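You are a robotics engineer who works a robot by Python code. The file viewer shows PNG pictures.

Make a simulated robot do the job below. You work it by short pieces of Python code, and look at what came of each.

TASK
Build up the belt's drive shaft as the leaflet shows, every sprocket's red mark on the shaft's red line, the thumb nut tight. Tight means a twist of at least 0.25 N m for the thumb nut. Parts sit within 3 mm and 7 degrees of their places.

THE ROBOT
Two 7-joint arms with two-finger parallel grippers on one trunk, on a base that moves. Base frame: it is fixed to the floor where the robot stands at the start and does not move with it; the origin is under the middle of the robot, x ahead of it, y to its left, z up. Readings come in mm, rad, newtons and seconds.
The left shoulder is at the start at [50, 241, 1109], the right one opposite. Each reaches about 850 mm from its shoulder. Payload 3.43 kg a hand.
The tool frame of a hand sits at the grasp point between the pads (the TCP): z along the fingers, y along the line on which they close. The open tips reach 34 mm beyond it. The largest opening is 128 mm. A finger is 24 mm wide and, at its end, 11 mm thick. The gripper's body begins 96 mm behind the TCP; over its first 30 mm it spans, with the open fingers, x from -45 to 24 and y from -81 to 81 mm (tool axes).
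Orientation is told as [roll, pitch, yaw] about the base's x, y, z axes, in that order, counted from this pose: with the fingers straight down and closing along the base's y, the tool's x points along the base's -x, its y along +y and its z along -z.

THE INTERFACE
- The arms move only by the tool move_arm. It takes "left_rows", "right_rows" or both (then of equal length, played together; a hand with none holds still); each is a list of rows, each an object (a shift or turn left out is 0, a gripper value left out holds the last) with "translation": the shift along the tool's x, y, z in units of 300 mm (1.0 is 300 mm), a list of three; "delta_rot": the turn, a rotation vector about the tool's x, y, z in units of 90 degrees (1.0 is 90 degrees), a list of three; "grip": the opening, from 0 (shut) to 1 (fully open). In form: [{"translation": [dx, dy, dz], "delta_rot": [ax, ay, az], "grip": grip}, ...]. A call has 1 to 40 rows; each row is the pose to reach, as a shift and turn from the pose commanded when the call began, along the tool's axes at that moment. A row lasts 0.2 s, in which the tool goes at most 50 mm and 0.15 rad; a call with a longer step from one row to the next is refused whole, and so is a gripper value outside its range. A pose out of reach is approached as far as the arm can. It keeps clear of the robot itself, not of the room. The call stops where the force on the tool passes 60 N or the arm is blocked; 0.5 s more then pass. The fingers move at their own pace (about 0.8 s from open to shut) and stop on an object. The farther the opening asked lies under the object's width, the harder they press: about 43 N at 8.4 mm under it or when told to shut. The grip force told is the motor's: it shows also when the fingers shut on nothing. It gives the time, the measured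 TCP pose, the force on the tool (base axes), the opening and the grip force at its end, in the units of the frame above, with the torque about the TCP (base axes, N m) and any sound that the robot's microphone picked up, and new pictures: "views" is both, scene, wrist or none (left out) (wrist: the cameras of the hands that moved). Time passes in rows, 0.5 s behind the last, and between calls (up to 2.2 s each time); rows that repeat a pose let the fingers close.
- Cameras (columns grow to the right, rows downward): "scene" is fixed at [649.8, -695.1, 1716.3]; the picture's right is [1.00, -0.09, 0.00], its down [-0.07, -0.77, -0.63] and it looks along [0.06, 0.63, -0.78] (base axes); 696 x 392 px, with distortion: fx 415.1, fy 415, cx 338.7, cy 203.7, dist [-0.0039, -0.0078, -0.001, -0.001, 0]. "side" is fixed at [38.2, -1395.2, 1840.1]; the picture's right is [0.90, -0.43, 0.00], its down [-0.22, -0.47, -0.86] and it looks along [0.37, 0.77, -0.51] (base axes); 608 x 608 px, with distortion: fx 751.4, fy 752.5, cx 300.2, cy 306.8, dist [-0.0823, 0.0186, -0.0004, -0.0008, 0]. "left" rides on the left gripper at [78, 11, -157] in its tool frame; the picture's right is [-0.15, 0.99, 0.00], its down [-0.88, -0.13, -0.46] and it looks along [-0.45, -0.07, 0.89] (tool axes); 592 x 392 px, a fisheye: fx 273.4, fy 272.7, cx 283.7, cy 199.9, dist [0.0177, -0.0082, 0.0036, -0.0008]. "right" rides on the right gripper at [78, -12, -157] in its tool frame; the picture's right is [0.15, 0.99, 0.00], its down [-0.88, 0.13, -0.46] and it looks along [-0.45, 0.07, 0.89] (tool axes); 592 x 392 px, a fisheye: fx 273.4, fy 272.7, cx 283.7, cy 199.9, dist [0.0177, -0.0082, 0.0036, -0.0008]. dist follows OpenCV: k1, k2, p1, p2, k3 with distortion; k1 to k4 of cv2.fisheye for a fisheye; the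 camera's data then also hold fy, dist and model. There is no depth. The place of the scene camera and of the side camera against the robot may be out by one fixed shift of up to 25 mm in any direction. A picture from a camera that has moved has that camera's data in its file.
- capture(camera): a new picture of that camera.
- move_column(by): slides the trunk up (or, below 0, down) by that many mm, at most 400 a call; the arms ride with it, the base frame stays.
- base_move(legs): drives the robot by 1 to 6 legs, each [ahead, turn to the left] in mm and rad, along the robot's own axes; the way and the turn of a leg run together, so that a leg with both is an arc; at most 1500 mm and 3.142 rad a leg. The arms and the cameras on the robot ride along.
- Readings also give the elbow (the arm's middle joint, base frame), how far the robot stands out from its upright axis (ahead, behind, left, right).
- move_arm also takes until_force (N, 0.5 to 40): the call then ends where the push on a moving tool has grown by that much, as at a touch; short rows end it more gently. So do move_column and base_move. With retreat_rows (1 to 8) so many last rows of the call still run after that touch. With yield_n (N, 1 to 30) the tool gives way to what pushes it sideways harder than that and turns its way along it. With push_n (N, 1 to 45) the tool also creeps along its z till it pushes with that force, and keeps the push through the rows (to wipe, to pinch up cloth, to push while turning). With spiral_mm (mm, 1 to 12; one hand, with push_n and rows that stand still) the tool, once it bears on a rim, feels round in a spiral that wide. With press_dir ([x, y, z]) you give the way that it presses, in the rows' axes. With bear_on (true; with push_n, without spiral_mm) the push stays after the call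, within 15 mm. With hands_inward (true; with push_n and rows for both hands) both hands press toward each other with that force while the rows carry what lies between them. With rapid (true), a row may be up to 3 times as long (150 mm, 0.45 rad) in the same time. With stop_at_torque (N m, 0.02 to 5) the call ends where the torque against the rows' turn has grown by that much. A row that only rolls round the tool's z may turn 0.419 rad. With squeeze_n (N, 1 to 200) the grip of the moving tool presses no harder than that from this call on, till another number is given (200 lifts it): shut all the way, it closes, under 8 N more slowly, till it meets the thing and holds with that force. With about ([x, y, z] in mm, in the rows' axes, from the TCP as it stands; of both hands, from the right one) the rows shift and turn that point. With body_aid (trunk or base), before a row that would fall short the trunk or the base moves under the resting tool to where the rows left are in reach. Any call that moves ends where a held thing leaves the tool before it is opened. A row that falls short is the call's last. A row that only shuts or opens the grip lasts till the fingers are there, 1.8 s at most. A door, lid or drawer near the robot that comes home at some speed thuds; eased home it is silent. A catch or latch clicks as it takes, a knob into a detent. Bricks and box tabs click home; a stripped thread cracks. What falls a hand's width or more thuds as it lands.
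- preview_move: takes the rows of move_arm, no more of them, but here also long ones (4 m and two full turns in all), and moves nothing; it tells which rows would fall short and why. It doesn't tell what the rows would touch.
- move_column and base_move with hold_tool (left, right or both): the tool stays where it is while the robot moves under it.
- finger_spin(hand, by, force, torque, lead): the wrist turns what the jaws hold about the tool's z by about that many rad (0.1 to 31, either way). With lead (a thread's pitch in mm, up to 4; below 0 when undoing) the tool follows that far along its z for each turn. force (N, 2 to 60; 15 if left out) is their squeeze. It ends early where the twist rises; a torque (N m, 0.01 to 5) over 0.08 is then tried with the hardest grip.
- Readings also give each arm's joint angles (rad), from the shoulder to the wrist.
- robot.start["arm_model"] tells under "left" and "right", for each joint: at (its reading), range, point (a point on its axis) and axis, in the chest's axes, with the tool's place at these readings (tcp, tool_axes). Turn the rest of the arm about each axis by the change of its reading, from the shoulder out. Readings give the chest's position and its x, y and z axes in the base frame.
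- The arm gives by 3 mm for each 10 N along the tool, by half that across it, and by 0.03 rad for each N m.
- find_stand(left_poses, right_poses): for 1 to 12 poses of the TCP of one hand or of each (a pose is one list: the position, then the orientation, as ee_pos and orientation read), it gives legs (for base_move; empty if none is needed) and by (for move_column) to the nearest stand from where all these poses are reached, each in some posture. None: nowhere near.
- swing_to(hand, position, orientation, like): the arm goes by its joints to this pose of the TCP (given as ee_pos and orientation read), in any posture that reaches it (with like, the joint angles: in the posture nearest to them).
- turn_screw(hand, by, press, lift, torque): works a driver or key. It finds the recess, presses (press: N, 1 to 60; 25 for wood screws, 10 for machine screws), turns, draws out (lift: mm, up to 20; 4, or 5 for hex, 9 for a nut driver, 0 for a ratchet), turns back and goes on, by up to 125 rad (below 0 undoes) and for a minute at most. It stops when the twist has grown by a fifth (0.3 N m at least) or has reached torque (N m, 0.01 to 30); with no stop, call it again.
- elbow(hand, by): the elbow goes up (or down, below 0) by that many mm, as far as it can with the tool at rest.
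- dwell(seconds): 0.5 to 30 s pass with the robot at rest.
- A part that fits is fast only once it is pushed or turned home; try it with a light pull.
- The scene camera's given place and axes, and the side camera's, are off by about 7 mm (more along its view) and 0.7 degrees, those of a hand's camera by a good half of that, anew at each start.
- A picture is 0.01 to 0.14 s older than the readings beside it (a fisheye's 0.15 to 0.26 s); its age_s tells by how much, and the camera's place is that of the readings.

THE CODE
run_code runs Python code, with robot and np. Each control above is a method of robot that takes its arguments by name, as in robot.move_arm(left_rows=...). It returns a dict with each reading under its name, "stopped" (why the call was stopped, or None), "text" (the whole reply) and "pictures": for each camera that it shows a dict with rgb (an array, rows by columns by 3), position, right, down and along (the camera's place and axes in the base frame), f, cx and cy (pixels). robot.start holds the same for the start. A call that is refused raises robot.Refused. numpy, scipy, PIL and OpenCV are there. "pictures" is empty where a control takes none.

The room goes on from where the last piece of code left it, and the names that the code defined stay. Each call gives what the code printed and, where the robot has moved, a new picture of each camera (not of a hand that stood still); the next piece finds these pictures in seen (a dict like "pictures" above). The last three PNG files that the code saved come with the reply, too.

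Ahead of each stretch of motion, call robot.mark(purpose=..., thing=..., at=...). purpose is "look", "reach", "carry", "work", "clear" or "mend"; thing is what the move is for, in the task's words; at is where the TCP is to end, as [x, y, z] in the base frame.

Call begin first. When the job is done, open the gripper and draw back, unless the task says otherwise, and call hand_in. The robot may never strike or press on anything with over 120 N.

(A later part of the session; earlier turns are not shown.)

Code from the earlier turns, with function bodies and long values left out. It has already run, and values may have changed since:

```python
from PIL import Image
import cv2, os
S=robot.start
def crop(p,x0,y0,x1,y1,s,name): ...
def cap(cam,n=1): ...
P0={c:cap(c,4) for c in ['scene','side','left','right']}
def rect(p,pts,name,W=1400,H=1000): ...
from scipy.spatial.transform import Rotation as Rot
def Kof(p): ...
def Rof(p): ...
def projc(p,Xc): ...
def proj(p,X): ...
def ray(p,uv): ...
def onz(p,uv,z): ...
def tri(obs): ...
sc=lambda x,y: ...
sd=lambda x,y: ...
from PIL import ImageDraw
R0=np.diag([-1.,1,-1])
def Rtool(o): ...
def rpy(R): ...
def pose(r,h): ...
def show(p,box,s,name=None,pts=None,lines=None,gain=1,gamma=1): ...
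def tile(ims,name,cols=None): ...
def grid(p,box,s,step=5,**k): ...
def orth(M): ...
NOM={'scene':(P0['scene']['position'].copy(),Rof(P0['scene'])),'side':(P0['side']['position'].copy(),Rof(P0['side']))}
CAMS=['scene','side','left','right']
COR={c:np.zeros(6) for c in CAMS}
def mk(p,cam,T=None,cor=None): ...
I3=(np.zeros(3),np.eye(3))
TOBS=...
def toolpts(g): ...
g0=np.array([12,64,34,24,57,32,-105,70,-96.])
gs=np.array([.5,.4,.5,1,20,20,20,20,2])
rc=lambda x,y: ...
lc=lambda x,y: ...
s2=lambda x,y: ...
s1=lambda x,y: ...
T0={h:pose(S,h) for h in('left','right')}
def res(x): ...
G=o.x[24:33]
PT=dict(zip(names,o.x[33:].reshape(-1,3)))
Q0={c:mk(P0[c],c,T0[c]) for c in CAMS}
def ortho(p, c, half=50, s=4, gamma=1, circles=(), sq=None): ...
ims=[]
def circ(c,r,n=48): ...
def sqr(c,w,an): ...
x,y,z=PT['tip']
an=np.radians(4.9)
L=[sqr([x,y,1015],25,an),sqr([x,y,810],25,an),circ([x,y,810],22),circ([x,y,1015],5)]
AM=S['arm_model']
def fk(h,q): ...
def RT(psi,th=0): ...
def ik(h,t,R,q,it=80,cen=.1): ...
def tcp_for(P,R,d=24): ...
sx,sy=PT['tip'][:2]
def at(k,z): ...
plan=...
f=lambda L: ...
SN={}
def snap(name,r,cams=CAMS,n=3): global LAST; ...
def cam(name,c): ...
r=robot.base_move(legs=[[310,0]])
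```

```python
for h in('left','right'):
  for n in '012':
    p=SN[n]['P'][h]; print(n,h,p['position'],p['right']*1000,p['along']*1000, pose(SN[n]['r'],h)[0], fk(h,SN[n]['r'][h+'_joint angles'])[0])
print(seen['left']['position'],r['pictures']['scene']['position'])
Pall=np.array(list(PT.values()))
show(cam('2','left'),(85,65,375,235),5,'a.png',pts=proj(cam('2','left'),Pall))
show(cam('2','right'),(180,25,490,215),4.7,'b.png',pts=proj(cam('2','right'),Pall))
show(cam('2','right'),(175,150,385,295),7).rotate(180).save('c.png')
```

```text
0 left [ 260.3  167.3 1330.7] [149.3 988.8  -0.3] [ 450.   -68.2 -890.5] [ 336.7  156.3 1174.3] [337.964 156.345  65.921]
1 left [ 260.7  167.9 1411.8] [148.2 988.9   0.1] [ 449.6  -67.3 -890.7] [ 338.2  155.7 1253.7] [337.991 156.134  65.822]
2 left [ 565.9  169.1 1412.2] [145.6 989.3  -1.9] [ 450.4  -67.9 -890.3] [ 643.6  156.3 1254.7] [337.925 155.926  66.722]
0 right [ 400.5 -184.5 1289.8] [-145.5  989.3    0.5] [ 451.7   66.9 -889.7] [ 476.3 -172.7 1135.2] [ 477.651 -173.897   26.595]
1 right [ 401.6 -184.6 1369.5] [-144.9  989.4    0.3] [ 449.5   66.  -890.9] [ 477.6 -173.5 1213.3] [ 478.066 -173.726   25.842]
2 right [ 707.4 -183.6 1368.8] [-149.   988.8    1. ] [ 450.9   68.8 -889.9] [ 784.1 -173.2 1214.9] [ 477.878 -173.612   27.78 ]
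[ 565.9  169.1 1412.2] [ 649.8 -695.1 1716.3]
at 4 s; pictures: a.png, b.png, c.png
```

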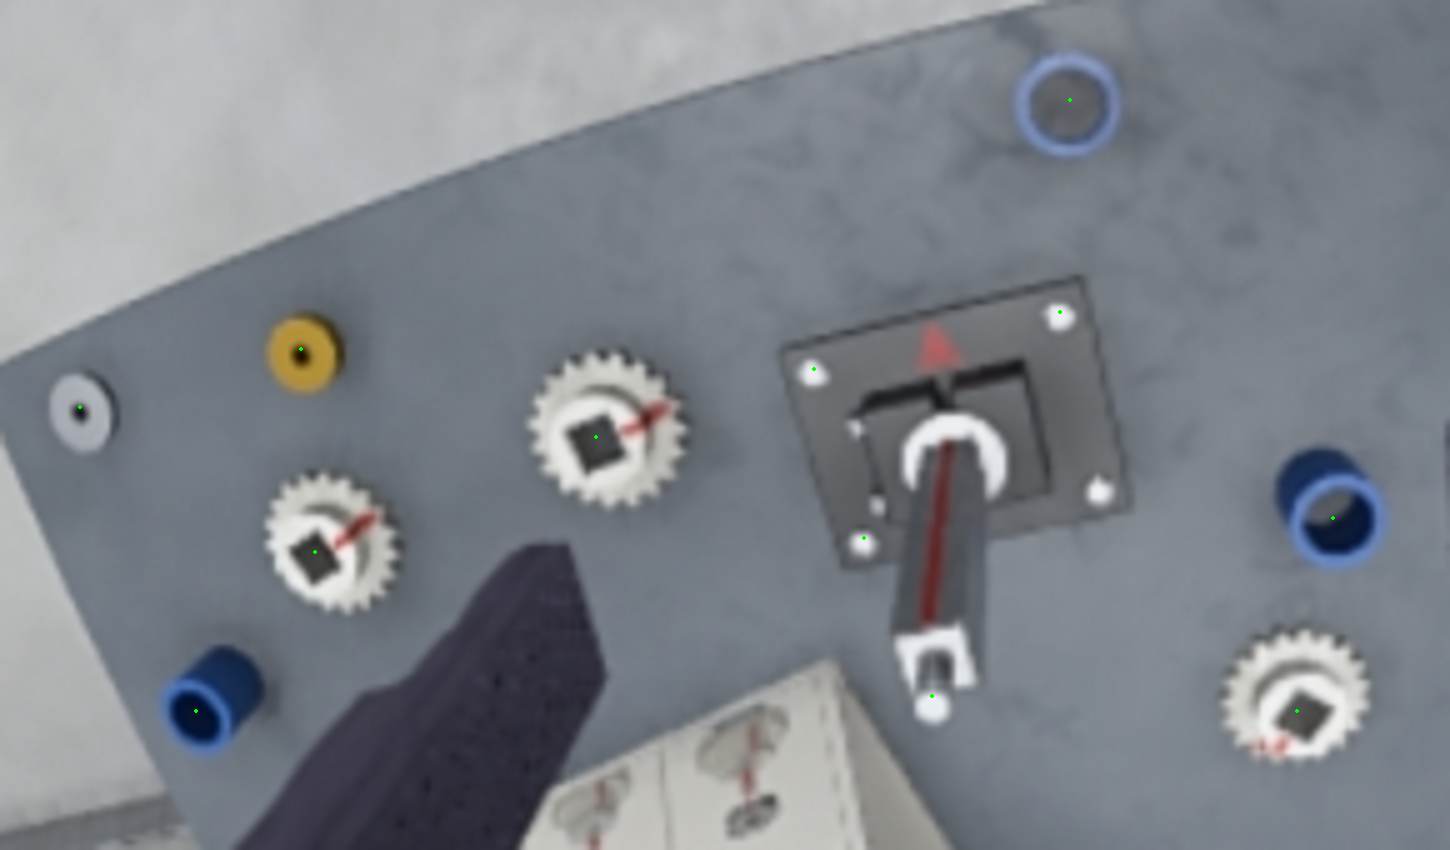

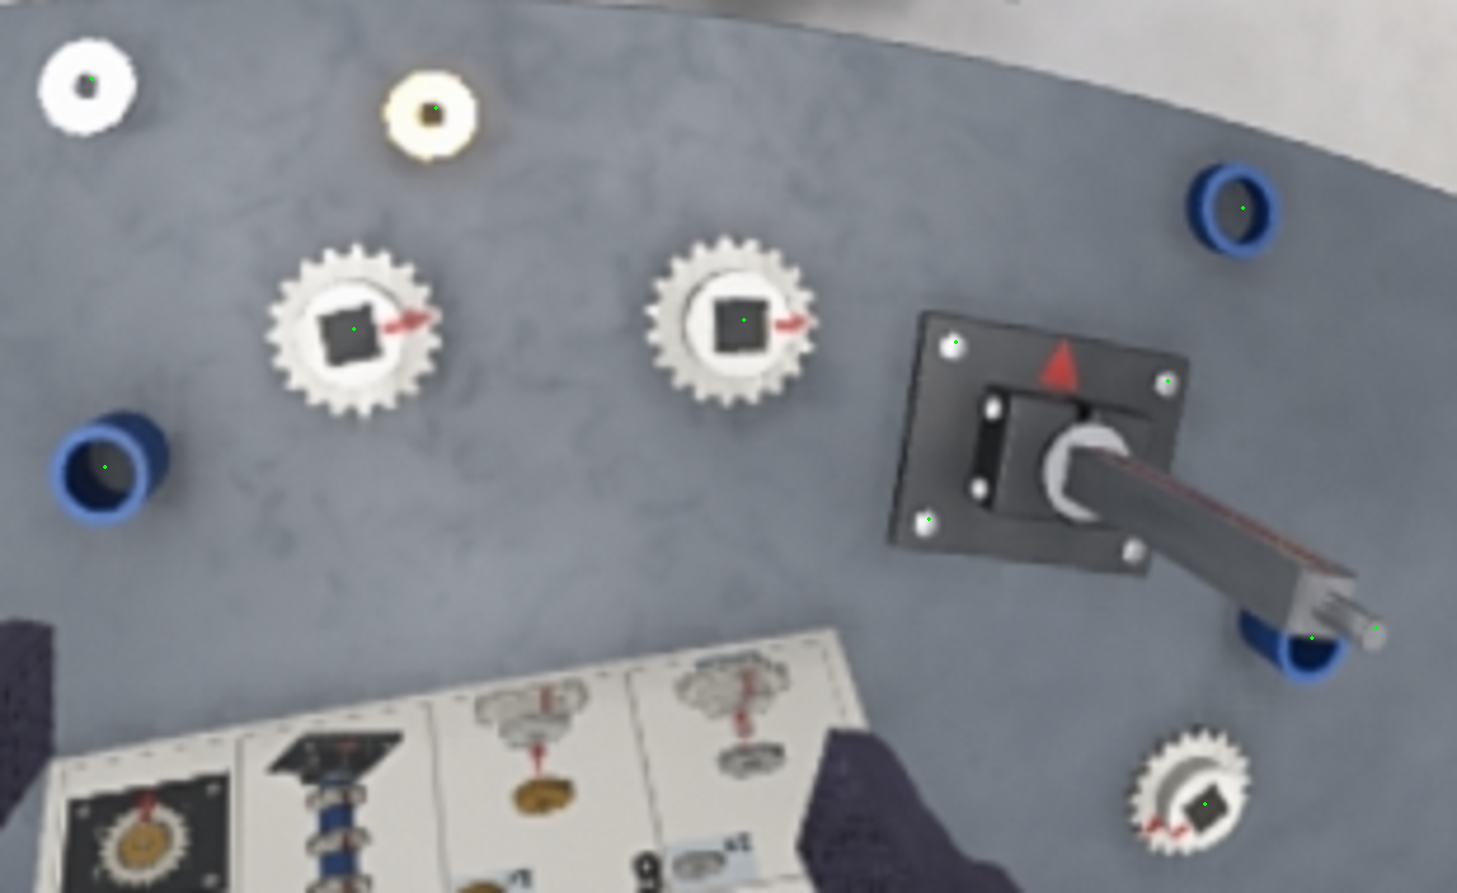

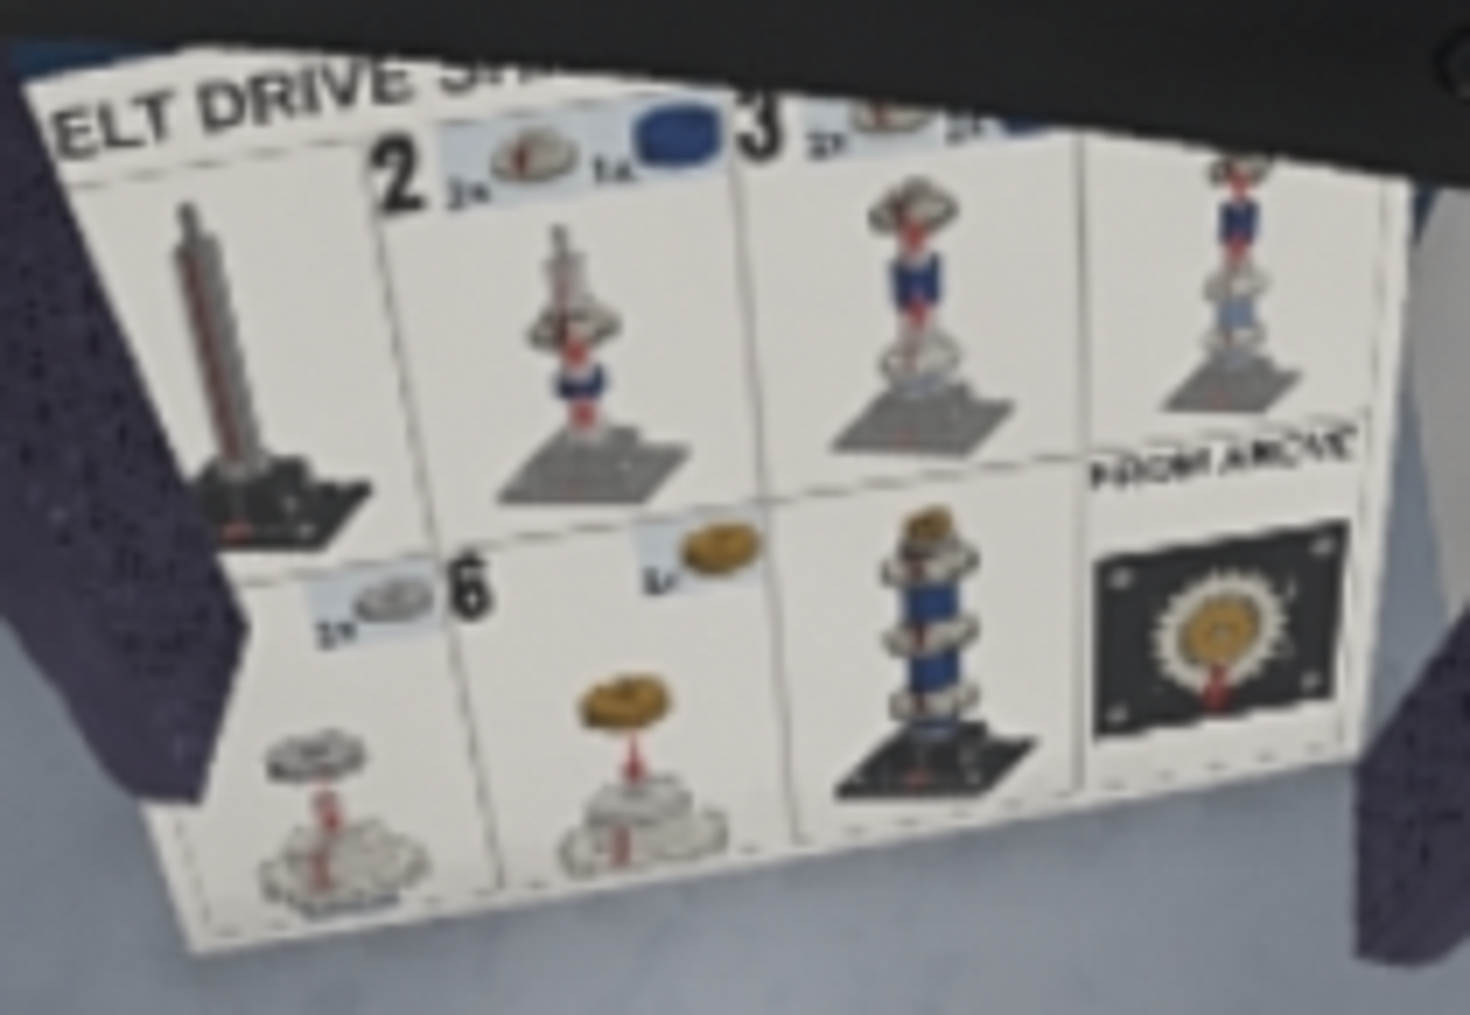

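```python
from scipy.ndimage import map_coordinates
PAR={}
def par(k,v,s): PAR[k]=[float(v),float(v),float(s)]
def V(k): return PAR[k][0]
def VV(k,n=6): return np.array([PAR[f'{k}{i}'][0] for i in range(n)])
def rod(v): return cv2.Rodrigues(np.array(v,float))[0]
def lg(R): return Rot.from_matrix(R).as_rotvec()
for c in CAMS:
    for i in range(6):
        par(f'cam_{c}{i}',0,([14]*3+[10]*3 if c in('scene','side') else [6]*3+[6]*3)[i]); PAR[f'cam_{c}{i}'][0]=COR[c][i]*(1 if i<3 else 1000)
par('zt',760,4)
for k,v,s in[('sp_ro',24,1),('sp_ri',19,1),('h_short',16,3),('h_longL',45,3),('h_longR',45,3),('s_rh',24,1),('s_h',30,3),('s_hd',10,3),('s_w',26,1),('w_ro',22.5,1),('w_ri',5.7,1),('w_h',7,2),('n_ro',20,1),('n_ri',5.3,1),('n_h',16,2),
 ('pl_x',55,2),('pl_y',70,2),('pl_h',8,2),('c_r',23,1),('c_h',54,3),('q_w',25,.7),('q_h',251,3),('q_t',22,2),('t_r',5,.5),('t_h',284,3),('t_t',4,1)]: par(k,v,s)
KIND={'short':'sp','longL':'sp','longR':'sp','sprA':'spr','sprB':'spr','sprC':'spr','wash':'wash','nut':'nut','shaft':'shaft'}
for k in KIND:
    p=PT['tip' if k=='shaft' else k]; par(k+'_x',p[0]+1,10); par(k+'_y',p[1],10); par(k+'_a',{'sprA':102,'sprB':108,'sprC':-37,'shaft':4.9}.get(k,0),10)
def tool_meas(n,h):
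    s=SN[n]; t,R=pose(s['r'],h)
    if h in s['P']:
        p=s['P'][h]; R2=Rof(p)@NOMR[h].T; R=rod(lg(R2@R.T)/2)@R; t=(t+p['position']-R@NOMC[h])/2
    return t,R
NOMR={};NOMC={}
def upd_nom():
    for h in('left','right'):
        L=[(pose(s['r'],h),s['P'][h]) for s in SN.values() if h in s['P']]
        NOMR[h]=orth(sum(T[1].T@Rof(p) for T,p in L)); m=np.mean([(p['position']-T[0])@T[1] for T,p in L],0)
        NOMC[h]=np.clip(m,NOM[h][0]-.5,NOM[h][0]+.5)
    for n in SN: SN[n]['T']={h:tool_meas(n,h) for h in('left','right')}
upd_nom()
def tool(n,h):
    if f'T_{n}_{h}0' not in PAR:
        for i in range(6): par(f'T_{n}_{h}{i}',0,.5 if i<3 else .9)
    if 'T' not in SN[n]: upd_nom()
    t,R=SN[n]['T'][h]; d=VV(f'T_{n}_{h}'); return t+d[:3],rod(d[3:]/1000)@R
def cam(n,c): return mk(SN[n]['P'][c],c,tool(n,c) if c in('left','right') else None,VV('cam_'+c)*[1,1,1,.001,.001,.001])
STATE={k:'table' for k in KIND}
for n in SN: SN[n]['st']=dict(STATE)
def Rz(a): return rod([0,0,np.radians(a)])
def opose(n,k):
    st=SN[n]['st'][k]
    if st=='table': return np.array([V(k+'_x'),V(k+'_y'),V('zt')]),Rz(V(k+'_a'))
    if st[0]=='held':
        _,h,key,t0,Rr=st; t,R=tool(n,h); d=VV(key); return t+R@(t0+d[:3]),R@rod(d[3:]/1000)@Rr
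    if st[0]=='on':
        d=VV(st[1],4); return np.array([V('shaft_x')+d[0],V('shaft_y')+d[1],V('zt')+d[2]]),Rz(V('shaft_a')+180+d[3])
def odeps(n,k):
    st=SN[n]['st'][k]
    d={'sp':['sp_ro','sp_ri','h_'+k],'spr':['s_rh','s_h','s_hd','s_w'],'wash':['w_ro','w_ri','w_h'],'nut':['n_ro','n_ri','n_h'],'shaft':['pl_x','pl_y','pl_h','c_r','c_h','q_w','q_h','q_t','t_r','t_h','t_t']}[KIND[k]]
    if st=='table': return d+[k+'_x',k+'_y','zt']+([k+'_a'] if KIND[k] in('spr','shaft') else [])
    if st[0]=='held': return d+[f'{st[2]}{i}' for i in range(6)]+[f'T_{n}_{st[1]}{i}' for i in range(6)]
    return d+[f'{st[1]}{i}' for i in range(4)]+['shaft_x','shaft_y','shaft_a','zt']
def feats(k):
    t=KIND[k]
    if t=='sp': h=V('h_'+k); return [('c',V('sp_ro'),h),('c',V('sp_ri'),h),('c',V('sp_ro'),0),('sil',V('sp_ro'),2,h-2)]
    if t=='spr': return [('r',V('s_w')/2,V('s_w')/2,V('s_h')),('c',V('s_rh'),V('s_h')),('c',V('s_rh'),V('s_hd'))]
    if t=='wash': return [('c',V('w_ro'),V('w_h')),('c',V('w_ri'),V('w_h')),('c',V('w_ro'),0)]
    if t=='nut': return [('c',V('n_ro'),V('n_h')),('c',V('n_ri'),V('n_h'))]
    return [('r',V('pl_x'),V('pl_y'),V('pl_h')),('c',V('c_r'),V('c_h')),('v',V('q_w')/2,V('c_h')+8,V('q_h')-6),('red',-V('q_w')/2-.2,V('c_h')+8,V('q_h')-12),('sil',V('t_r'),V('q_h')+6,V('t_h')-5),('r',V('q_t')/2,V('q_t')/2,V('q_h')),('c',V('t_t'),V('t_h'))]
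def solids(k):
    t=KIND[k]
    if t=='sp': return [('cy',V('sp_ro'),0,V('h_'+k))]
    if t=='spr': return [('cy',41,0,V('s_hd')),('cy',V('s_rh'),0,V('s_h'))]
    if t=='wash': return [('cy',V('w_ro'),0,V('w_h'))]
    if t=='nut': return [('cy',V('n_ro'),0,V('n_h'))]
    w=V('q_w')/2
    return [('bx',[-28,-40,0],[28,35,42]),('cy',V('c_r'),40,V('c_h')),('bx',[-w,-w,0],[w,w,V('q_h')-1]),('cy',V('t_r'),0,V('t_h')-.5)]
def fpts(f,cl,n):
    u=(np.arange(n)+.5)/n
    if f[0]=='c':
        a=u*2*np.pi; return np.c_[f[1]*np.cos(a),f[1]*np.sin(a),0*a+f[2]],np.c_[-np.sin(a),np.cos(a),0*a]
    if f[0]=='r':
        C=np.array([[1,1],[-1,1],[-1,-1],[1,-1],[1,1]])*[f[1],f[2]]; i=(u*4).astype(int); s=(.17+.66*(u*4-i))[:,None]
        T=C[i+1]-C[i]; return np.c_[C[i]+T*s,0*u+f[3]],np.c_[T/np.linalg.norm(T,axis=1)[:,None],0*u]
    Z=np.tile([0,0,1.],(n,1))
    if f[0]=='sil':
        i=(u*2).astype(int); a=np.arctan2(cl[1],cl[0])+(2*i-1)*np.arccos(min(1,f[1]/np.hypot(*cl[:2])))
        return np.c_[f[1]*np.cos(a),f[1]*np.sin(a),f[2]+(f[3]-f[2])*(u*2-i)],Z
    if f[0]=='v':
        C=np.array([[1,1],[-1,1],[-1,-1],[1,-1]])*f[1]; i=(u*4).astype(int); return np.c_[C[i],f[2]+(f[3]-f[2])*(u*4-i)],Z
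    if f[0]=='red': return np.c_[0*u+f[1],0*u,f[2]+(f[3]-f[2])*u],Z
def hit(P,C,s,e=.25):
    D=C-P; t0=np.zeros(len(P));t1=np.ones(len(P)); D=np.where(np.abs(D)<1e-9,1e-9,D)
    if s[0]=='bx':
        a=(np.array(s[1])+e-P)/D;b=(np.array(s[2])-e-P)/D
        return np.maximum(np.minimum(a,b).max(1),0)<np.minimum(np.maximum(a,b).min(1),1)
    a=(s[2]+e-P[:,2])/D[:,2];b=(s[3]-e-P[:,2])/D[:,2]
    A=(D[:,:2]**2).sum(1);B=(D[:,:2]*P[:,:2]).sum(1);Cc=(P[:,:2]**2).sum(1)-(s[1]-e)**2;di=B*B-A*Cc;sq=np.sqrt(np.maximum(di,0))
    return (di>0)&(np.max([t0,np.minimum(a,b),(-B-sq)/A],0)<np.min([t1,np.maximum(a,b),(-B+sq)/A],0))
def visible(n,P,C,own):
    ok=np.ones(len(P),bool)
    for k in KIND:
        if SN[n]['st'][k] is None: continue
        t,R=opose(n,k)
        for s in solids(k): ok&=~hit((P-t)@R,(C-t)@R,s,.25 if k==own else -1.5)
    for h in('left','right'):
        t,R=tool(n,h); w=SN[n]['r'][h+'_grip_width']/2
        for s in[('bx',[-13,w,-96],[13,w+20,34]),('bx',[-13,-w-20,-96],[13,-w,34]),('bx',[-48,-81,-150],[25,81,-96]),('cy',45,-290,-150)]: ok&=~hit((P-t)@R,(C-t)@R,s,-2)
    return ok
MEAS={}
def measure(n,c,rng=2.,objs=None):
    p=cam(n,c); img=p['rgb'].astype(float); out={}
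    for k in objs or KIND:
        if SN[n]['st'][k] is None: continue
        t,R=opose(n,k); cl=(p['position']-t)@R; L=[]; pre=[]
        for fi,f in enumerate(feats(k)):
            N=64 if f[0]=='v' else 32 if f[0] in('r','red') or(f[0]=='c' and f[1]>10) else 16
            P,T=fpts(f,cl,N);P=t+P@R.T;T=T@R.T
            uv=proj(p,P);d=proj(p,P+.1*T)-uv;d/=np.linalg.norm(d,axis=1)[:,None];nn=np.c_[-d[:,1],d[:,0]]
            ok=visible(n,P,p['position'],k)&(uv[:,0]>6)&(uv[:,1]>6)&(uv[:,0]<img.shape[1]-7)&(uv[:,1]<img.shape[0]-7)
            if p['model']=='fisheye': ok&=np.hypot(uv[:,0]-p['cx'],uv[:,1]-p['cy'])<285
            Pd=t+fpts(f,cl,256)[0]@R.T; pre.append((N,uv,nn,ok,proj(p,Pd[visible(n,Pd,p['position'],k)]) if ok.any() else np.zeros((0,2))))
        for fi,f in enumerate(feats(k)):
            N,uv,nn,ok,_=pre[fi]
            if ok.sum()<3: continue
            oth=np.vstack([q[4] for j,q in enumerate(pre) if j!=fi]+[[[-99,-99]]])
            if f[0]!='sil': ok=ok&(np.linalg.norm(uv[:,None]-oth[None],axis=2).min(1)>2.0)
            s=np.arange(-rng-1.5,rng+1.51,.25); XY=uv[:,None]+s[None,:,None]*nn[:,None]
            pr=np.stack([map_coordinates(img[...,j],[XY[...,1],XY[...,0]],order=1,mode='nearest') for j in range(3)],-1)
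            if f[0]=='red': g=np.maximum(pr[...,0]-pr[...,1],0)[:,2:-2]
            else: g=np.linalg.norm(pr[:,4:]-pr[:,:-4],axis=2)
            ss=s[2:-2]; off=np.zeros(N); pol=np.zeros(N)
            for i in np.where(ok)[0]:
                j=np.argmax(g[i]*np.exp(-.5*(ss/(rng*.8))**2))
                while 0<j<len(ss)-1 and max(g[i,j-1],g[i,j+1])>g[i,j]: j+=1 if g[i,j+1]>g[i,j-1] else -1
                if g[i,j]<11 or abs(ss[j])>rng+(1 if f[0]=='red' else 0): ok[i]=False;continue
                a=b=j; th=.6*g[i,j]
                while a>0 and g[i,a-1]>th:a-=1
                while b<len(ss)-1 and g[i,b+1]>th:b+=1
                if a==0 or b==len(ss)-1: ok[i]=False;continue
                w=g[i,a:b+1]-th; off[i]=(w*ss[a:b+1]).sum()/w.sum()
                l0=pr[i,max(0,j-3)].mean();l1=pr[i,min(len(s)-1,j+7)].mean(); pol[i]=0 if f[0]=='red' else (l1-l0)/(l1+l0)
            if ok.sum()>=3: L.append((fi,N,ok,(uv+off[:,None]*nn)[ok],nn[ok],pol[ok]))
        if L: out[k]=L
    MEAS[(n,c)]=out
for c in CAMS: par('bias_'+c,0,1)
def ores(n,c,k,p):
    t,R=opose(n,k); cl=(p['position']-t)@R; F=feats(k); L=MEAS[(n,c)][k]
    P=np.vstack([fpts(F[fi],cl,N)[0][ok] for fi,N,ok,_,_,_ in L])
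    return ((proj(p,t+P@R.T)-np.vstack([l[3] for l in L]))*np.vstack([l[4] for l in L])).sum(1)-V('bias_'+c)*np.concatenate([l[5] for l in L])
JC={}
def solve(it=3,verbose=True):
    global COV,IDX
    for (n,c) in MEAS: cam(n,c)
    keys=list(PAR); IDX={k:i for i,k in enumerate(keys)}
    for _ in range(it):
        sg=np.array([PAR[k][2] for k in keys]); H=np.diag(1/sg**2); b=np.array([PAR[k][0]-PAR[k][1] for k in keys])/sg**2; allr=[]
        for (n,c),M in MEAS.items():
            p=cam(n,c); cd=[f'cam_{c}{i}' for i in range(6)]+([f'T_{n}_{c}{i}' for i in range(6)] if c in('left','right') else []); pc={}
            for k in M:
                r0=ores(n,c,k,p)
                if (n,c,k) not in JC or JC[(n,c,k)][0] is not M[k]:
                    dep=list(dict.fromkeys(cd+odeps(n,k)+['bias_'+c])); J=[]
                    for d in dep:
                        PAR[d][0]+=.01
                        if d in cd and d not in pc: pc[d]=cam(n,c)
                        J.append((ores(n,c,k,pc.get(d,p))-r0)/.01); PAR[d][0]-=.01
                    JC[(n,c,k)]=(M[k],dep,np.array(J).T)
                _,dep,J=JC[(n,c,k)]
                w=1/(1+(r0/.4)**2)/.6**2; ii=[IDX[d] for d in dep]
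                H[np.ix_(ii,ii)]+=J.T@(J*w[:,None]); b[ii]+=J.T@(w*r0); allr+=list(r0)
        dx=-np.linalg.solve(H,b)
        for k,d in zip(keys,dx): PAR[k][0]+=d
    COV=np.linalg.inv(H)
    if verbose: print('n',len(allr),'median|r| %.3f'%np.median(np.abs(allr)))
def rep(keys): print('; '.join('%s %.2f(%.2f)'%(k,V(k),COV[IDX[k],IDX[k]]**.5) for k in keys))
def overlay(n,c,box,s,gamma=1,meas=True):
    p=cam(n,c); pts=[]
    for k in KIND:
        if SN[n]['st'][k] is None: continue
        t,R=opose(n,k)
        for f in feats(k):
            P=t+fpts(f,(p['position']-t)@R,64)[0]@R.T; P=P[visible(n,P,p['position'],k)]
            if len(P): pts.append(proj(p,P))
    im=show(p,box,s,gamma=gamma); d=ImageDraw.Draw(im)
    for u,v in (np.vstack(pts)+.5-[int(box[0]),int(box[1])])*s: d.rectangle([u-.5,v-.5,u+.5,v+.5],fill=(0,255,0))
    return im
views=[('0',c) for c in CAMS]+[(n,h) for n in '12' for h in('left','right')]
import time; t0=time.time()
for rng in(2.5,2,1.5,1.5):
    for v in views: measure(*v,rng)
    solve()
print(time.time()-t0)
rep([k for k in PAR if not k.startswith('T_')])
for n in '012':
    for h in('left','right'): print(n,h,VV(f'T_{n}_{h}'))
overlay('2','left',(85,65,375,235),5).save('a.png'); overlay('2','right',(180,25,490,215),4.7).save('b.png'); overlay('0','side',(220,220,450,470),5).save('c.png')
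```

```text
n 2829 median|r| 0.147
n 2881 median|r| 0.123
n 2911 median|r| 0.122
n 2959 median|r| 0.121
3.112220287322998
cam_scene0 3.83(3.14); cam_scene1 7.49(2.99); cam_scene2 -10.24(3.42); cam_scene3 1.10(1.72); cam_scene4 3.50(1.61); cam_scene5 11.46(1.77); cam_side0 -3.99(4.12); cam_side1 -12.01(3.68); cam_side2 -5.30(3.99); cam_side3 2.25(1.15); cam_side4 -3.82(1.46); cam_side5 4.80(1.81); cam_left0 -1.42(2.69); cam_left1 -2.12(2.67); cam_left2 5.33(2.89); cam_left3 5.36(1.14); cam_left4 -9.21(1.49); cam_left5 -3.09(1.69); cam_right0 8.34(2.61); cam_right1 5.74(2.67); cam_right2 -6.99(2.86); cam_right3 -5.45(1.46); cam_right4 -5.89(1.25); cam_right5 -0.40(1.71); zt 760.51(2.87); sp_ro 23.61(0.10); sp_ri 17.93(0.13); h_short 18.49(0.61); h_longL 44.61(1.06); h_longR 45.05(0.61); s_rh 24.99(0.12); s_h 29.83(0.34); s_hd 11.00(0.39); s_w 25.49(0.27); w_ro 22.51(0.22); w_ri 6.05(0.21); w_h 8.00(0.47); n_ro 19.54(0.13); n_ri 5.90(0.20); n_h 16.79(0.42); pl_x 59.81(0.27); pl_y 75.89(0.29); pl_h 9.48(0.51); c_r 22.98(0.24); c_h 59.56(0.61); q_w 25.08(0.25); q_h 253.60(0.72); q_t 21.42(0.44); t_r 5.62(0.21); t_h 287.05(0.80); t_t 4.63(0.27); short_x 610.90(2.59); short_y 189.44(2.59); short_a 0.00(10.00); longL_x 818.20(2.66); longL_y 292.80(2.66); longL_a 0.00(10.00); longR_x 839.21(2.61); longR_y -337.03(2.61); longR_a 0.00(10.00); sprA_x 732.02(2.56); sprA_y -56.27(2.55); sprA_a 101.62(1.37); sprB_x 764.37(2.57); sprB_y -229.66(2.57); sprB_a 108.84(1.42); sprC_x 931.62(2.68); sprC_y 273.11(2.69); sprC_a -37.52(2.16); wash_x 658.64(2.60); wash_y -369.71(2.60); wash_a 0.00(10.00); nut_x 658.97(2.56); nut_y -207.94(2.56); nut_a 0.00(10.00); shaft_x 760.52(2.57); shaft_y 116.67(2.57); shaft_a 4.94(0.38); bias_scene 0.34(0.12); bias_side 0.49(0.12); bias_left 0.50(0.10); bias_right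 0.45(0.11)
0 left [ 0.266  0.133  0.183  0.139 -0.527  0.142]
0 right [ 0.231 -0.146 -0.492 -0.573  0.112 -0.239]
1 left [-0.115 -0.173 -0.075 -0.381  0.252 -0.124]
1 right [ 0.068  0.402  0.226  0.522 -0.361  0.752]
2 left [-0.141  0.024 -0.145  0.126  0.064  0.056]
2 right [-0.356 -0.218  0.315  0.152  0.1   -0.517]
at 4 s; pictures: a.png, b.png, c.png
```

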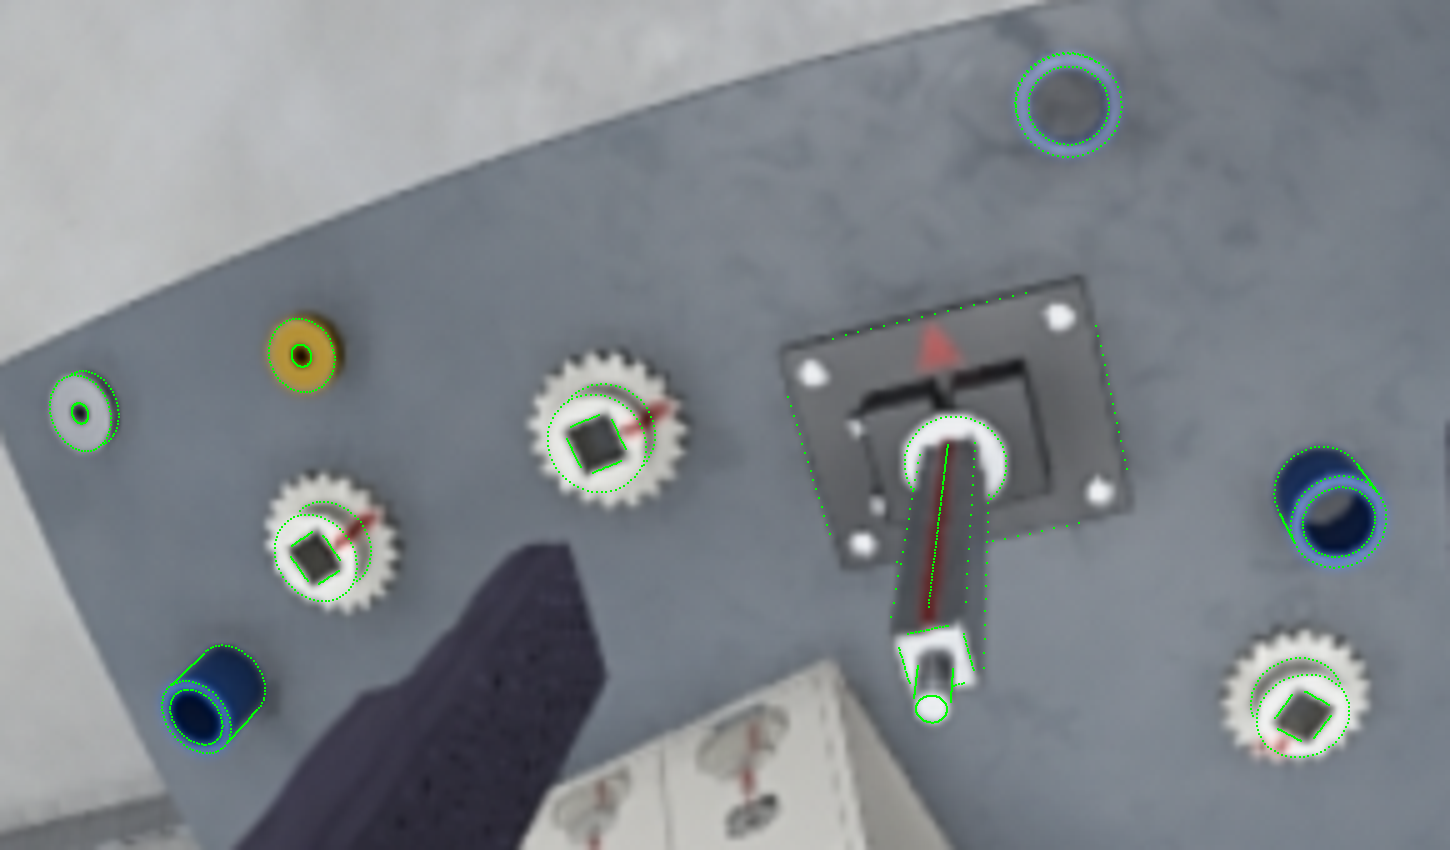

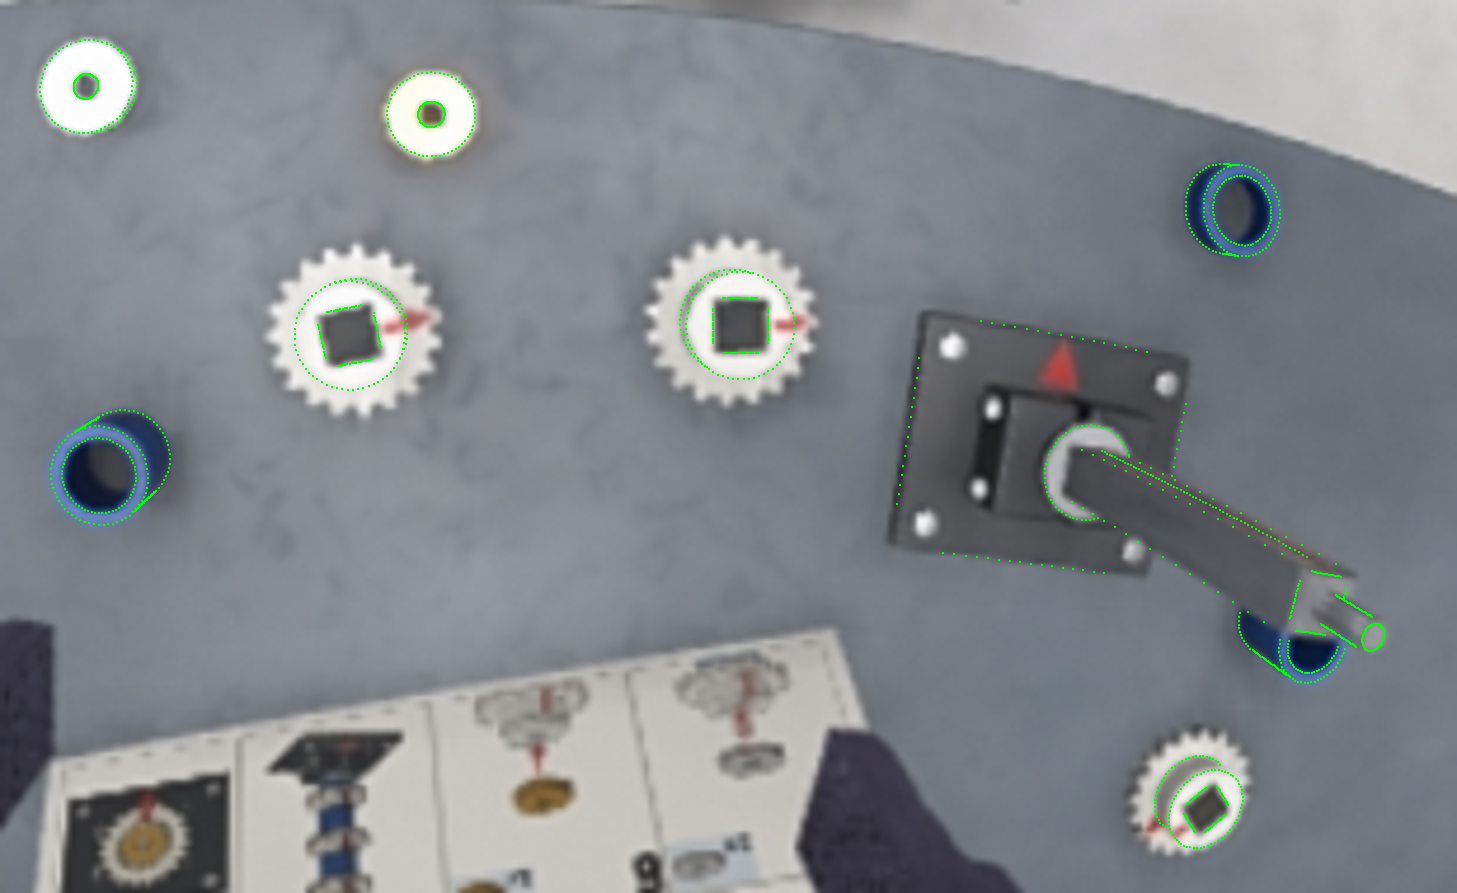

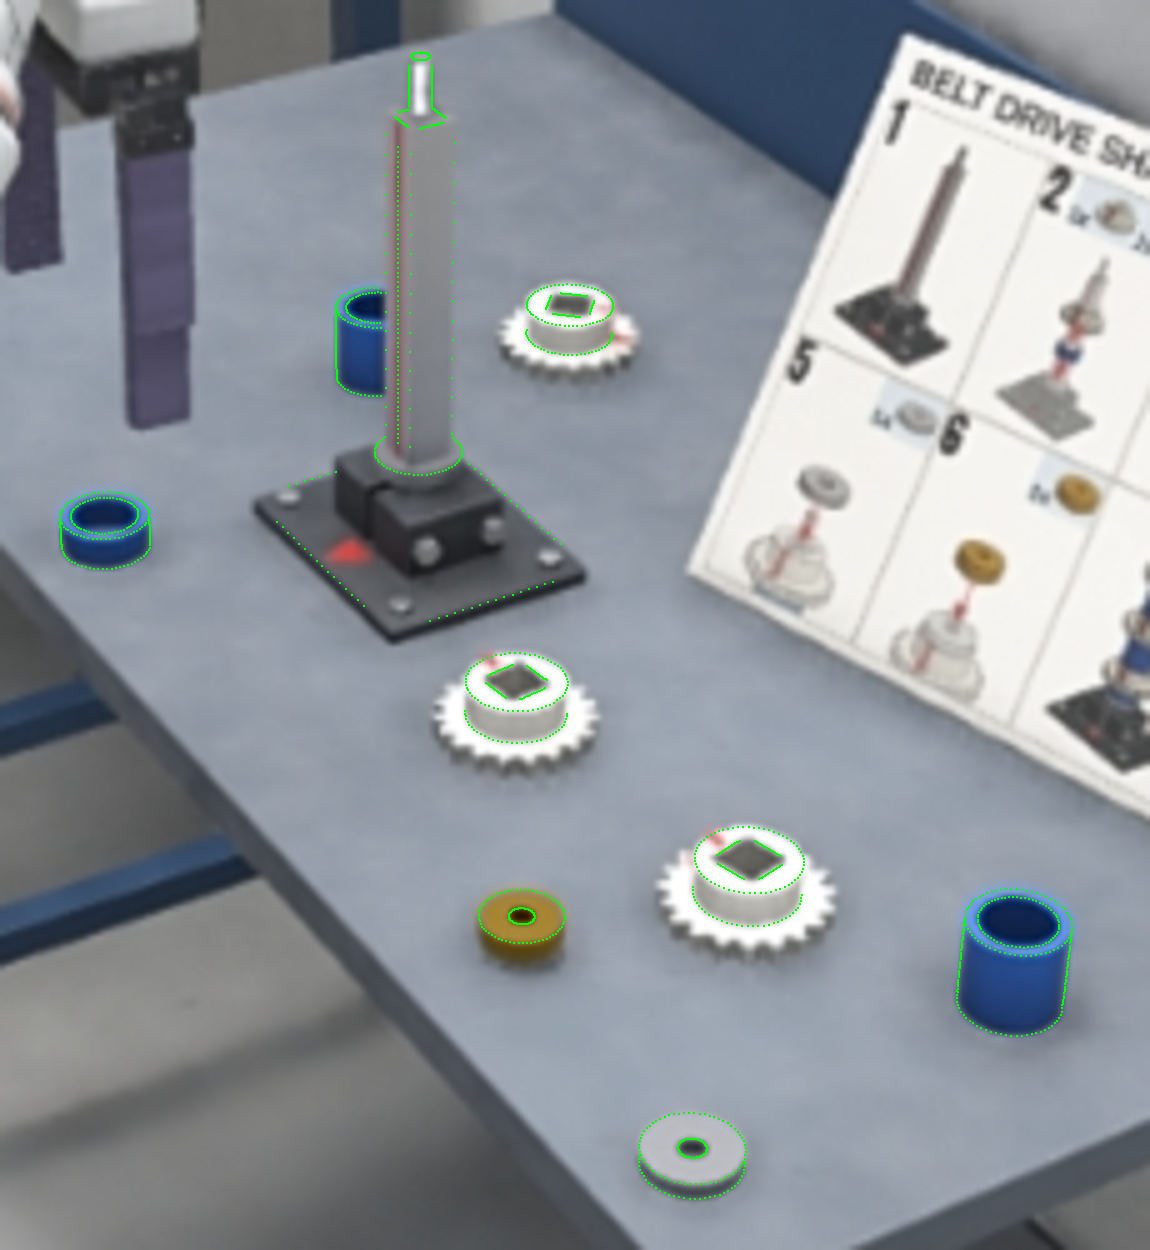

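```python
for i in range(9): par(f'g{i}',g0[i],gs[i]); PAR[f'g{i}'][0]=G[i]
EXTRA={}
for h in('left','right'):
    EXTRA['tool'+h]=([f'g{i}' for i in range(9)]+[f'cam_{h}{i}' for i in range(6)],lambda h=h:(proj(mk(P0[h],h,I3,VV('cam_'+h)*[1,1,1,.001,.001,.001]),toolpts(VV('g',9)))-TOBS[h]).ravel()/.5)
def solve(it=3,verbose=True):
    global COV,IDX
    for (n,c) in MEAS: cam(n,c)
    keys=list(PAR); IDX={k:i for i,k in enumerate(keys)}
    for _ in range(it):
        sg=np.array([PAR[k][2] for k in keys]); H=np.diag(1/sg**2); b=np.array([PAR[k][0]-PAR[k][1] for k in keys])/sg**2; allr=[]
        for dep,f in EXTRA.values():
            r0=np.atleast_1d(f());J=[]
            for d in dep: PAR[d][0]+=.01;J.append((np.atleast_1d(f())-r0)/.01);PAR[d][0]-=.01
            J=np.array(J).T; ii=[IDX[d] for d in dep]; H[np.ix_(ii,ii)]+=J.T@J; b[ii]+=J.T@r0
        for (n,c),M in MEAS.items():
            p=cam(n,c); cd=[f'cam_{c}{i}' for i in range(6)]+([f'T_{n}_{c}{i}' for i in range(6)] if c in('left','right') else []); pc={}
            for k in M:
                r0=ores(n,c,k,p)
                if (n,c,k) not in JC or JC[(n,c,k)][0] is not M[k]:
                    dep=list(dict.fromkeys(cd+odeps(n,k)+['bias_'+c])); J=[]
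                    for d in dep:
                        PAR[d][0]+=.01
                        if d in cd and d not in pc: pc[d]=cam(n,c)
                        J.append((ores(n,c,k,pc.get(d,p))-r0)/.01); PAR[d][0]-=.01
                    JC[(n,c,k)]=(M[k],dep,np.array(J).T)
                _,dep,J=JC[(n,c,k)]
                w=1/(1+(r0/.4)**2)/.6**2; ii=[IDX[d] for d in dep]
                H[np.ix_(ii,ii)]+=J.T@(J*w[:,None]); b[ii]+=J.T@(w*r0); allr+=list(r0)
        dx=-np.linalg.solve(H,b)
        for k,d in zip(keys,dx): PAR[k][0]+=d
    COV=np.linalg.inv(H)
    if verbose: print('n',len(allr),'median|r| %.3f'%np.median(np.abs(allr)))
solve(5)
rep([k for k in PAR if not k.startswith('T_')]); print([f().round(1) for d,f in EXTRA.values()])
# commanded pose tracking
CMD={h:tool('2',h) for h in('left','right')}
def pt_of(T,d):
    t,R=T; psi=np.degrees(np.arctan2(-R[0,1],R[1,1])); th=np.degrees(np.arctan2(-R[2,0],-R[2,2]))
    return np.r_[t+R[:,2]*d,psi,th]
def gen(h,wps,d=23,v=200,w=36,sm=.5,grip=None,N=None,T=None):
    T=T or CMD[h]
    Wp=np.array([pt_of(T,d)]+[list(x) for x in wps],float); D=np.diff(Wp,axis=0)
    dt=np.maximum(np.maximum(np.linalg.norm(D[:,:3],axis=1)/np.array(v),np.hypot(D[:,3],D[:,4])/w),1e-3); ts=np.r_[0,np.cumsum(dt)]
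    tot=ts[-1]+sm; n=max(int(np.ceil(tot/.2)),N or 0); out=[]
    E=lg(T[1]@RT(*Wp[0,3:]).T)
    for i in range(1,n+1):
        tt=tot*i/n-np.linspace(0,sm,21); x=np.array([np.interp(tt,ts,Wp[:,j]).mean() for j in range(5)])
        R=rod(E*(1-i/n))@RT(x[3],x[4]); out.append((x[:3]-R[:,2]*d,R,grip))
    return out
def rows(h,path,T=None):
    t0,Rc=T or CMD[h]; o=[]
    for t,R,g in path:
        r={'translation':[float(a) for a in (t-t0)@Rc/300],'delta_rot':[float(a) for a in lg(Rc.T@R)/(np.pi/2)]}
        if g is not None: r['grip']=float(g/128)
        o.append(r)
    return o
def brief(r,hs=('left','right')):
    print('t',r['time'],'stopped:',r['stopped'],'chest',r['chest position'],[l for l in r['text'].split('\n') if not l.split(':')[0] in S])
    for h in hs:
        t,R=pose(r,h); print(' ',h,'tcp',t,'psi,th',pt_of((t,R),0)[3:].round(2),'meas-cmd',(t-CMD[h][0]).round(1),(lg(R@CMD[h][1].T)*1000).round(1),'F',r[h+'_force'],'M',r[h+'_wrist_torque'],'w',r[h+'_grip_width'],r[h+'_finger_force'],'q',r[h+'_joint angles'])
def go(left=None,right=None,preview=False,**kw):
    global LAST
    P={h:list(p) for h,p in(('left',left),('right',right)) if p}; n=max(len(p) for p in P.values())
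    for p in P.values(): p+=[p[-1]]*(n-len(p))
    a={h+'_rows':rows(h,p) for h,p in P.items()}
    if preview: print(n,'rows;',robot.preview_move(**a)['text']); return
    r=robot.move_arm(**a,**kw)
    for h,p in P.items(): CMD[h]=p[-1][:2]
    brief(r,list(P))
    if r['stopped'] or any(k in kw for k in('push_n','yield_n')):
        for h in P: CMD[h]=pose(r,h)
    LAST=r; return r
def xy(k): return np.array([V(k+'_x'),V(k+'_y')])
def back(P,psi,th,b): return list(np.array(P)-RT(psi,th)[:,2]*b)+[psi,th]
Gs=np.r_[xy('short'),V('zt')+19]
Ga=np.r_[xy('sprA'),V('zt')+30]
pl=gen('left',[back(Gs+[0,0,25],-35,35,45)],grip=72)
pr=gen('right',[back(Ga+[0,0,25],-22,35,45)],grip=74,N=len(pl))
go(pl,pr,preview=True)
```

```text
n 2959 median|r| 0.121
cam_scene0 5.58(1.79); cam_scene1 9.89(1.45); cam_scene2 -14.92(2.15); cam_scene3 0.57(1.60); cam_scene4 3.27(1.60); cam_scene5 11.91(1.12); cam_side0 -0.90(2.81); cam_side1 -8.95(2.28); cam_side2 -10.21(2.99); cam_side3 2.03(1.11); cam_side4 -3.81(1.45); cam_side5 5.14(1.22); cam_left0 -3.89(0.46); cam_left1 -2.52(0.19); cam_left2 9.03(1.06); cam_left3 4.52(0.76); cam_left4 -8.12(1.13); cam_left5 -4.01(0.97); cam_right0 6.75(0.55); cam_right1 7.29(0.16); cam_right2 -1.88(1.14); cam_right3 -4.98(0.83); cam_right4 -6.75(1.14); cam_right5 -0.78(1.03); zt 756.90(1.40); sp_ro 23.58(0.09); sp_ri 17.90(0.13); h_short 18.37(0.60); h_longL 44.60(1.06); h_longR 44.95(0.61); s_rh 24.94(0.12); s_h 29.82(0.33); s_hd 11.01(0.39); s_w 25.43(0.27); w_ro 22.47(0.22); w_ri 6.03(0.21); w_h 7.99(0.46); n_ro 19.50(0.13); n_ri 5.88(0.20); n_h 16.80(0.42); pl_x 59.75(0.26); pl_y 75.80(0.28); pl_h 9.56(0.50); c_r 22.94(0.24); c_h 59.63(0.60); q_w 25.02(0.24); q_h 253.42(0.71); q_t 21.38(0.45); t_r 5.59(0.21); t_h 286.94(0.76); t_t 4.71(0.25); short_x 612.53(0.70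); short_y 189.89(0.49); short_a 0.00(10.00); longL_x 819.48(0.88); longL_y 293.29(0.70); longL_a 0.00(10.00); longR_x 840.77(0.84); longR_y -335.46(0.71); longR_a 0.00(10.00); sprA_x 733.55(0.71); sprA_y -55.30(0.46); sprA_a 101.65(1.37); sprB_x 765.95(0.76); sprB_y -228.33(0.57); sprB_a 108.86(1.41); sprC_x 932.68(0.93); sprC_y 273.59(0.76); sprC_a -37.47(2.16); wash_x 660.48(0.79); wash_y -368.19(0.72); wash_a 0.00(10.00); nut_x 660.71(0.71); nut_y -206.70(0.52); nut_a 0.00(10.00); shaft_x 761.89(0.69); shaft_y 117.21(0.45); shaft_a 4.93(0.37); bias_scene 0.34(0.12); bias_side 0.48(0.12); bias_left 0.49(0.10); bias_right 0.45(0.11); g0 11.52(0.15); g1 64.42(0.35); g2 33.91(0.48); g3 23.51(0.72); g4 52.91(0.81); g5 29.06(0.45); g6 -104.44(0.97); g7 63.24(0.97); g8 -96.61(1.00)
[array([ 0.3, -0.5,  0.4,  0.8,  0.1, -0. , -0.7, -0.3,  0.2,  0.4,  0.5, -0.1,  0.3, -0.2, -0.4,  0. , -1.4,  0.1, -0.1,  0. ]), array([ 1. , -0. ,  0. , -0.2,  0.8,  0.4,  0.4,  0.4, -0.2, -0.1,  0.3,  0.3,  0.5, -0.4,  0.5,  0.3, -0.8,  0.5, -2. , -1.1])]
13 rows; left hand would fall short: row 7, 8, 9, 10, 11, 12, 13 (row 7: joint 4 at its end (1 is at the shoulder); short by 35.0 mm and 0.07 rad; the last pose is in reach with the trunk moved by -350.0 mm; with body_aid the robot looks for a place from which the rows are in reach)
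at 4 s; pictures: scene, side
```

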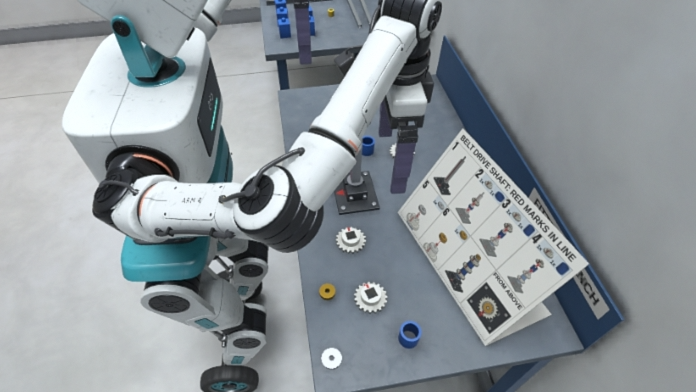

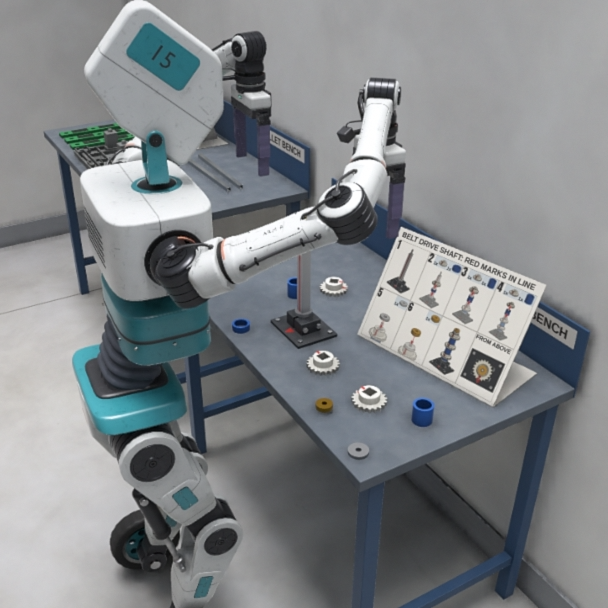

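```python
def P5(x,d=23): R=RT(x[3],x[4]); return (np.array(x[:3],float)-R[:,2]*d,R,None)
sh=lambda z,ps,th=35:[V('shaft_x'),V('shaft_y'),z,ps,th]
for ps in(-70,-80):
    pl=gen('left',[back(Gs+[0,0,35],ps,35,30)],grip=72)
    pr=gen('right',[back(Ga+[0,0,35],-22,35,30)],grip=74,N=len(pl))
    go(pl,pr,preview=True)
    go(pl+[P5(x) for x in[list(Gs)+[ps,35],list(Gs+[10,0,100])+[ps,35],list(Gs+[40,-20,200])+[ps+10,35],list(Gs+[70,-35,300])+[ps+20,35],sh(1080,-50),sh(1000,-50),sh(920,-50),sh(835,-50)]],preview=True)
go(None,pr+[P5(x) for x in[list(Ga)+[-22,35],list(Ga+[0,10,100])+[0,35],list(Ga+[10,30,200])+[20,35],list(Ga+[20,70,300])+[45,35],sh(1090,61),sh(1000,61),sh(920,61),sh(865,61)]],preview=True)
```

```text
14 rows; left hand would fall short: row 8, 9, 10, 11, 12, 13, 14 (row 8: joint 4 at its end (1 is at the shoulder); short by 36.0 mm and 0.122 rad; another posture of the arm reaches the last pose; with body_aid the robot looks for a place from which the rows are in reach)
22 rows; left hand would fall short: row 8, 9, 10, 11, 12, 13, 14, 15, 16, 17 (row 8: joint 4 at its end (1 is at the shoulder); short by 36.0 mm and 0.122 rad; another posture of the arm reaches the last pose; with body_aid the robot looks for a place from which the rows are in reach)
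15 rows; left hand would fall short: row 8, 9, 10, 11, 12, 13, 14 (row 8: joint 4 at its end (1 is at the shoulder); short by 7.0 mm and 0.035 rad; another posture of the arm reaches the last pose; with body_aid the robot looks for a place from which the rows are in reach)
23 rows; left hand would fall short: row 8, 9, 10, 11, 12, 13, 14 (row 8: joint 4 at its end (1 is at the shoulder); short by 7.0 mm and 0.035 rad; another posture of the arm reaches the last pose; with body_aid the robot looks for a place from which the rows are in reach)
23 rows; every row is in reach
at 4 s; pictures: scene, side
```

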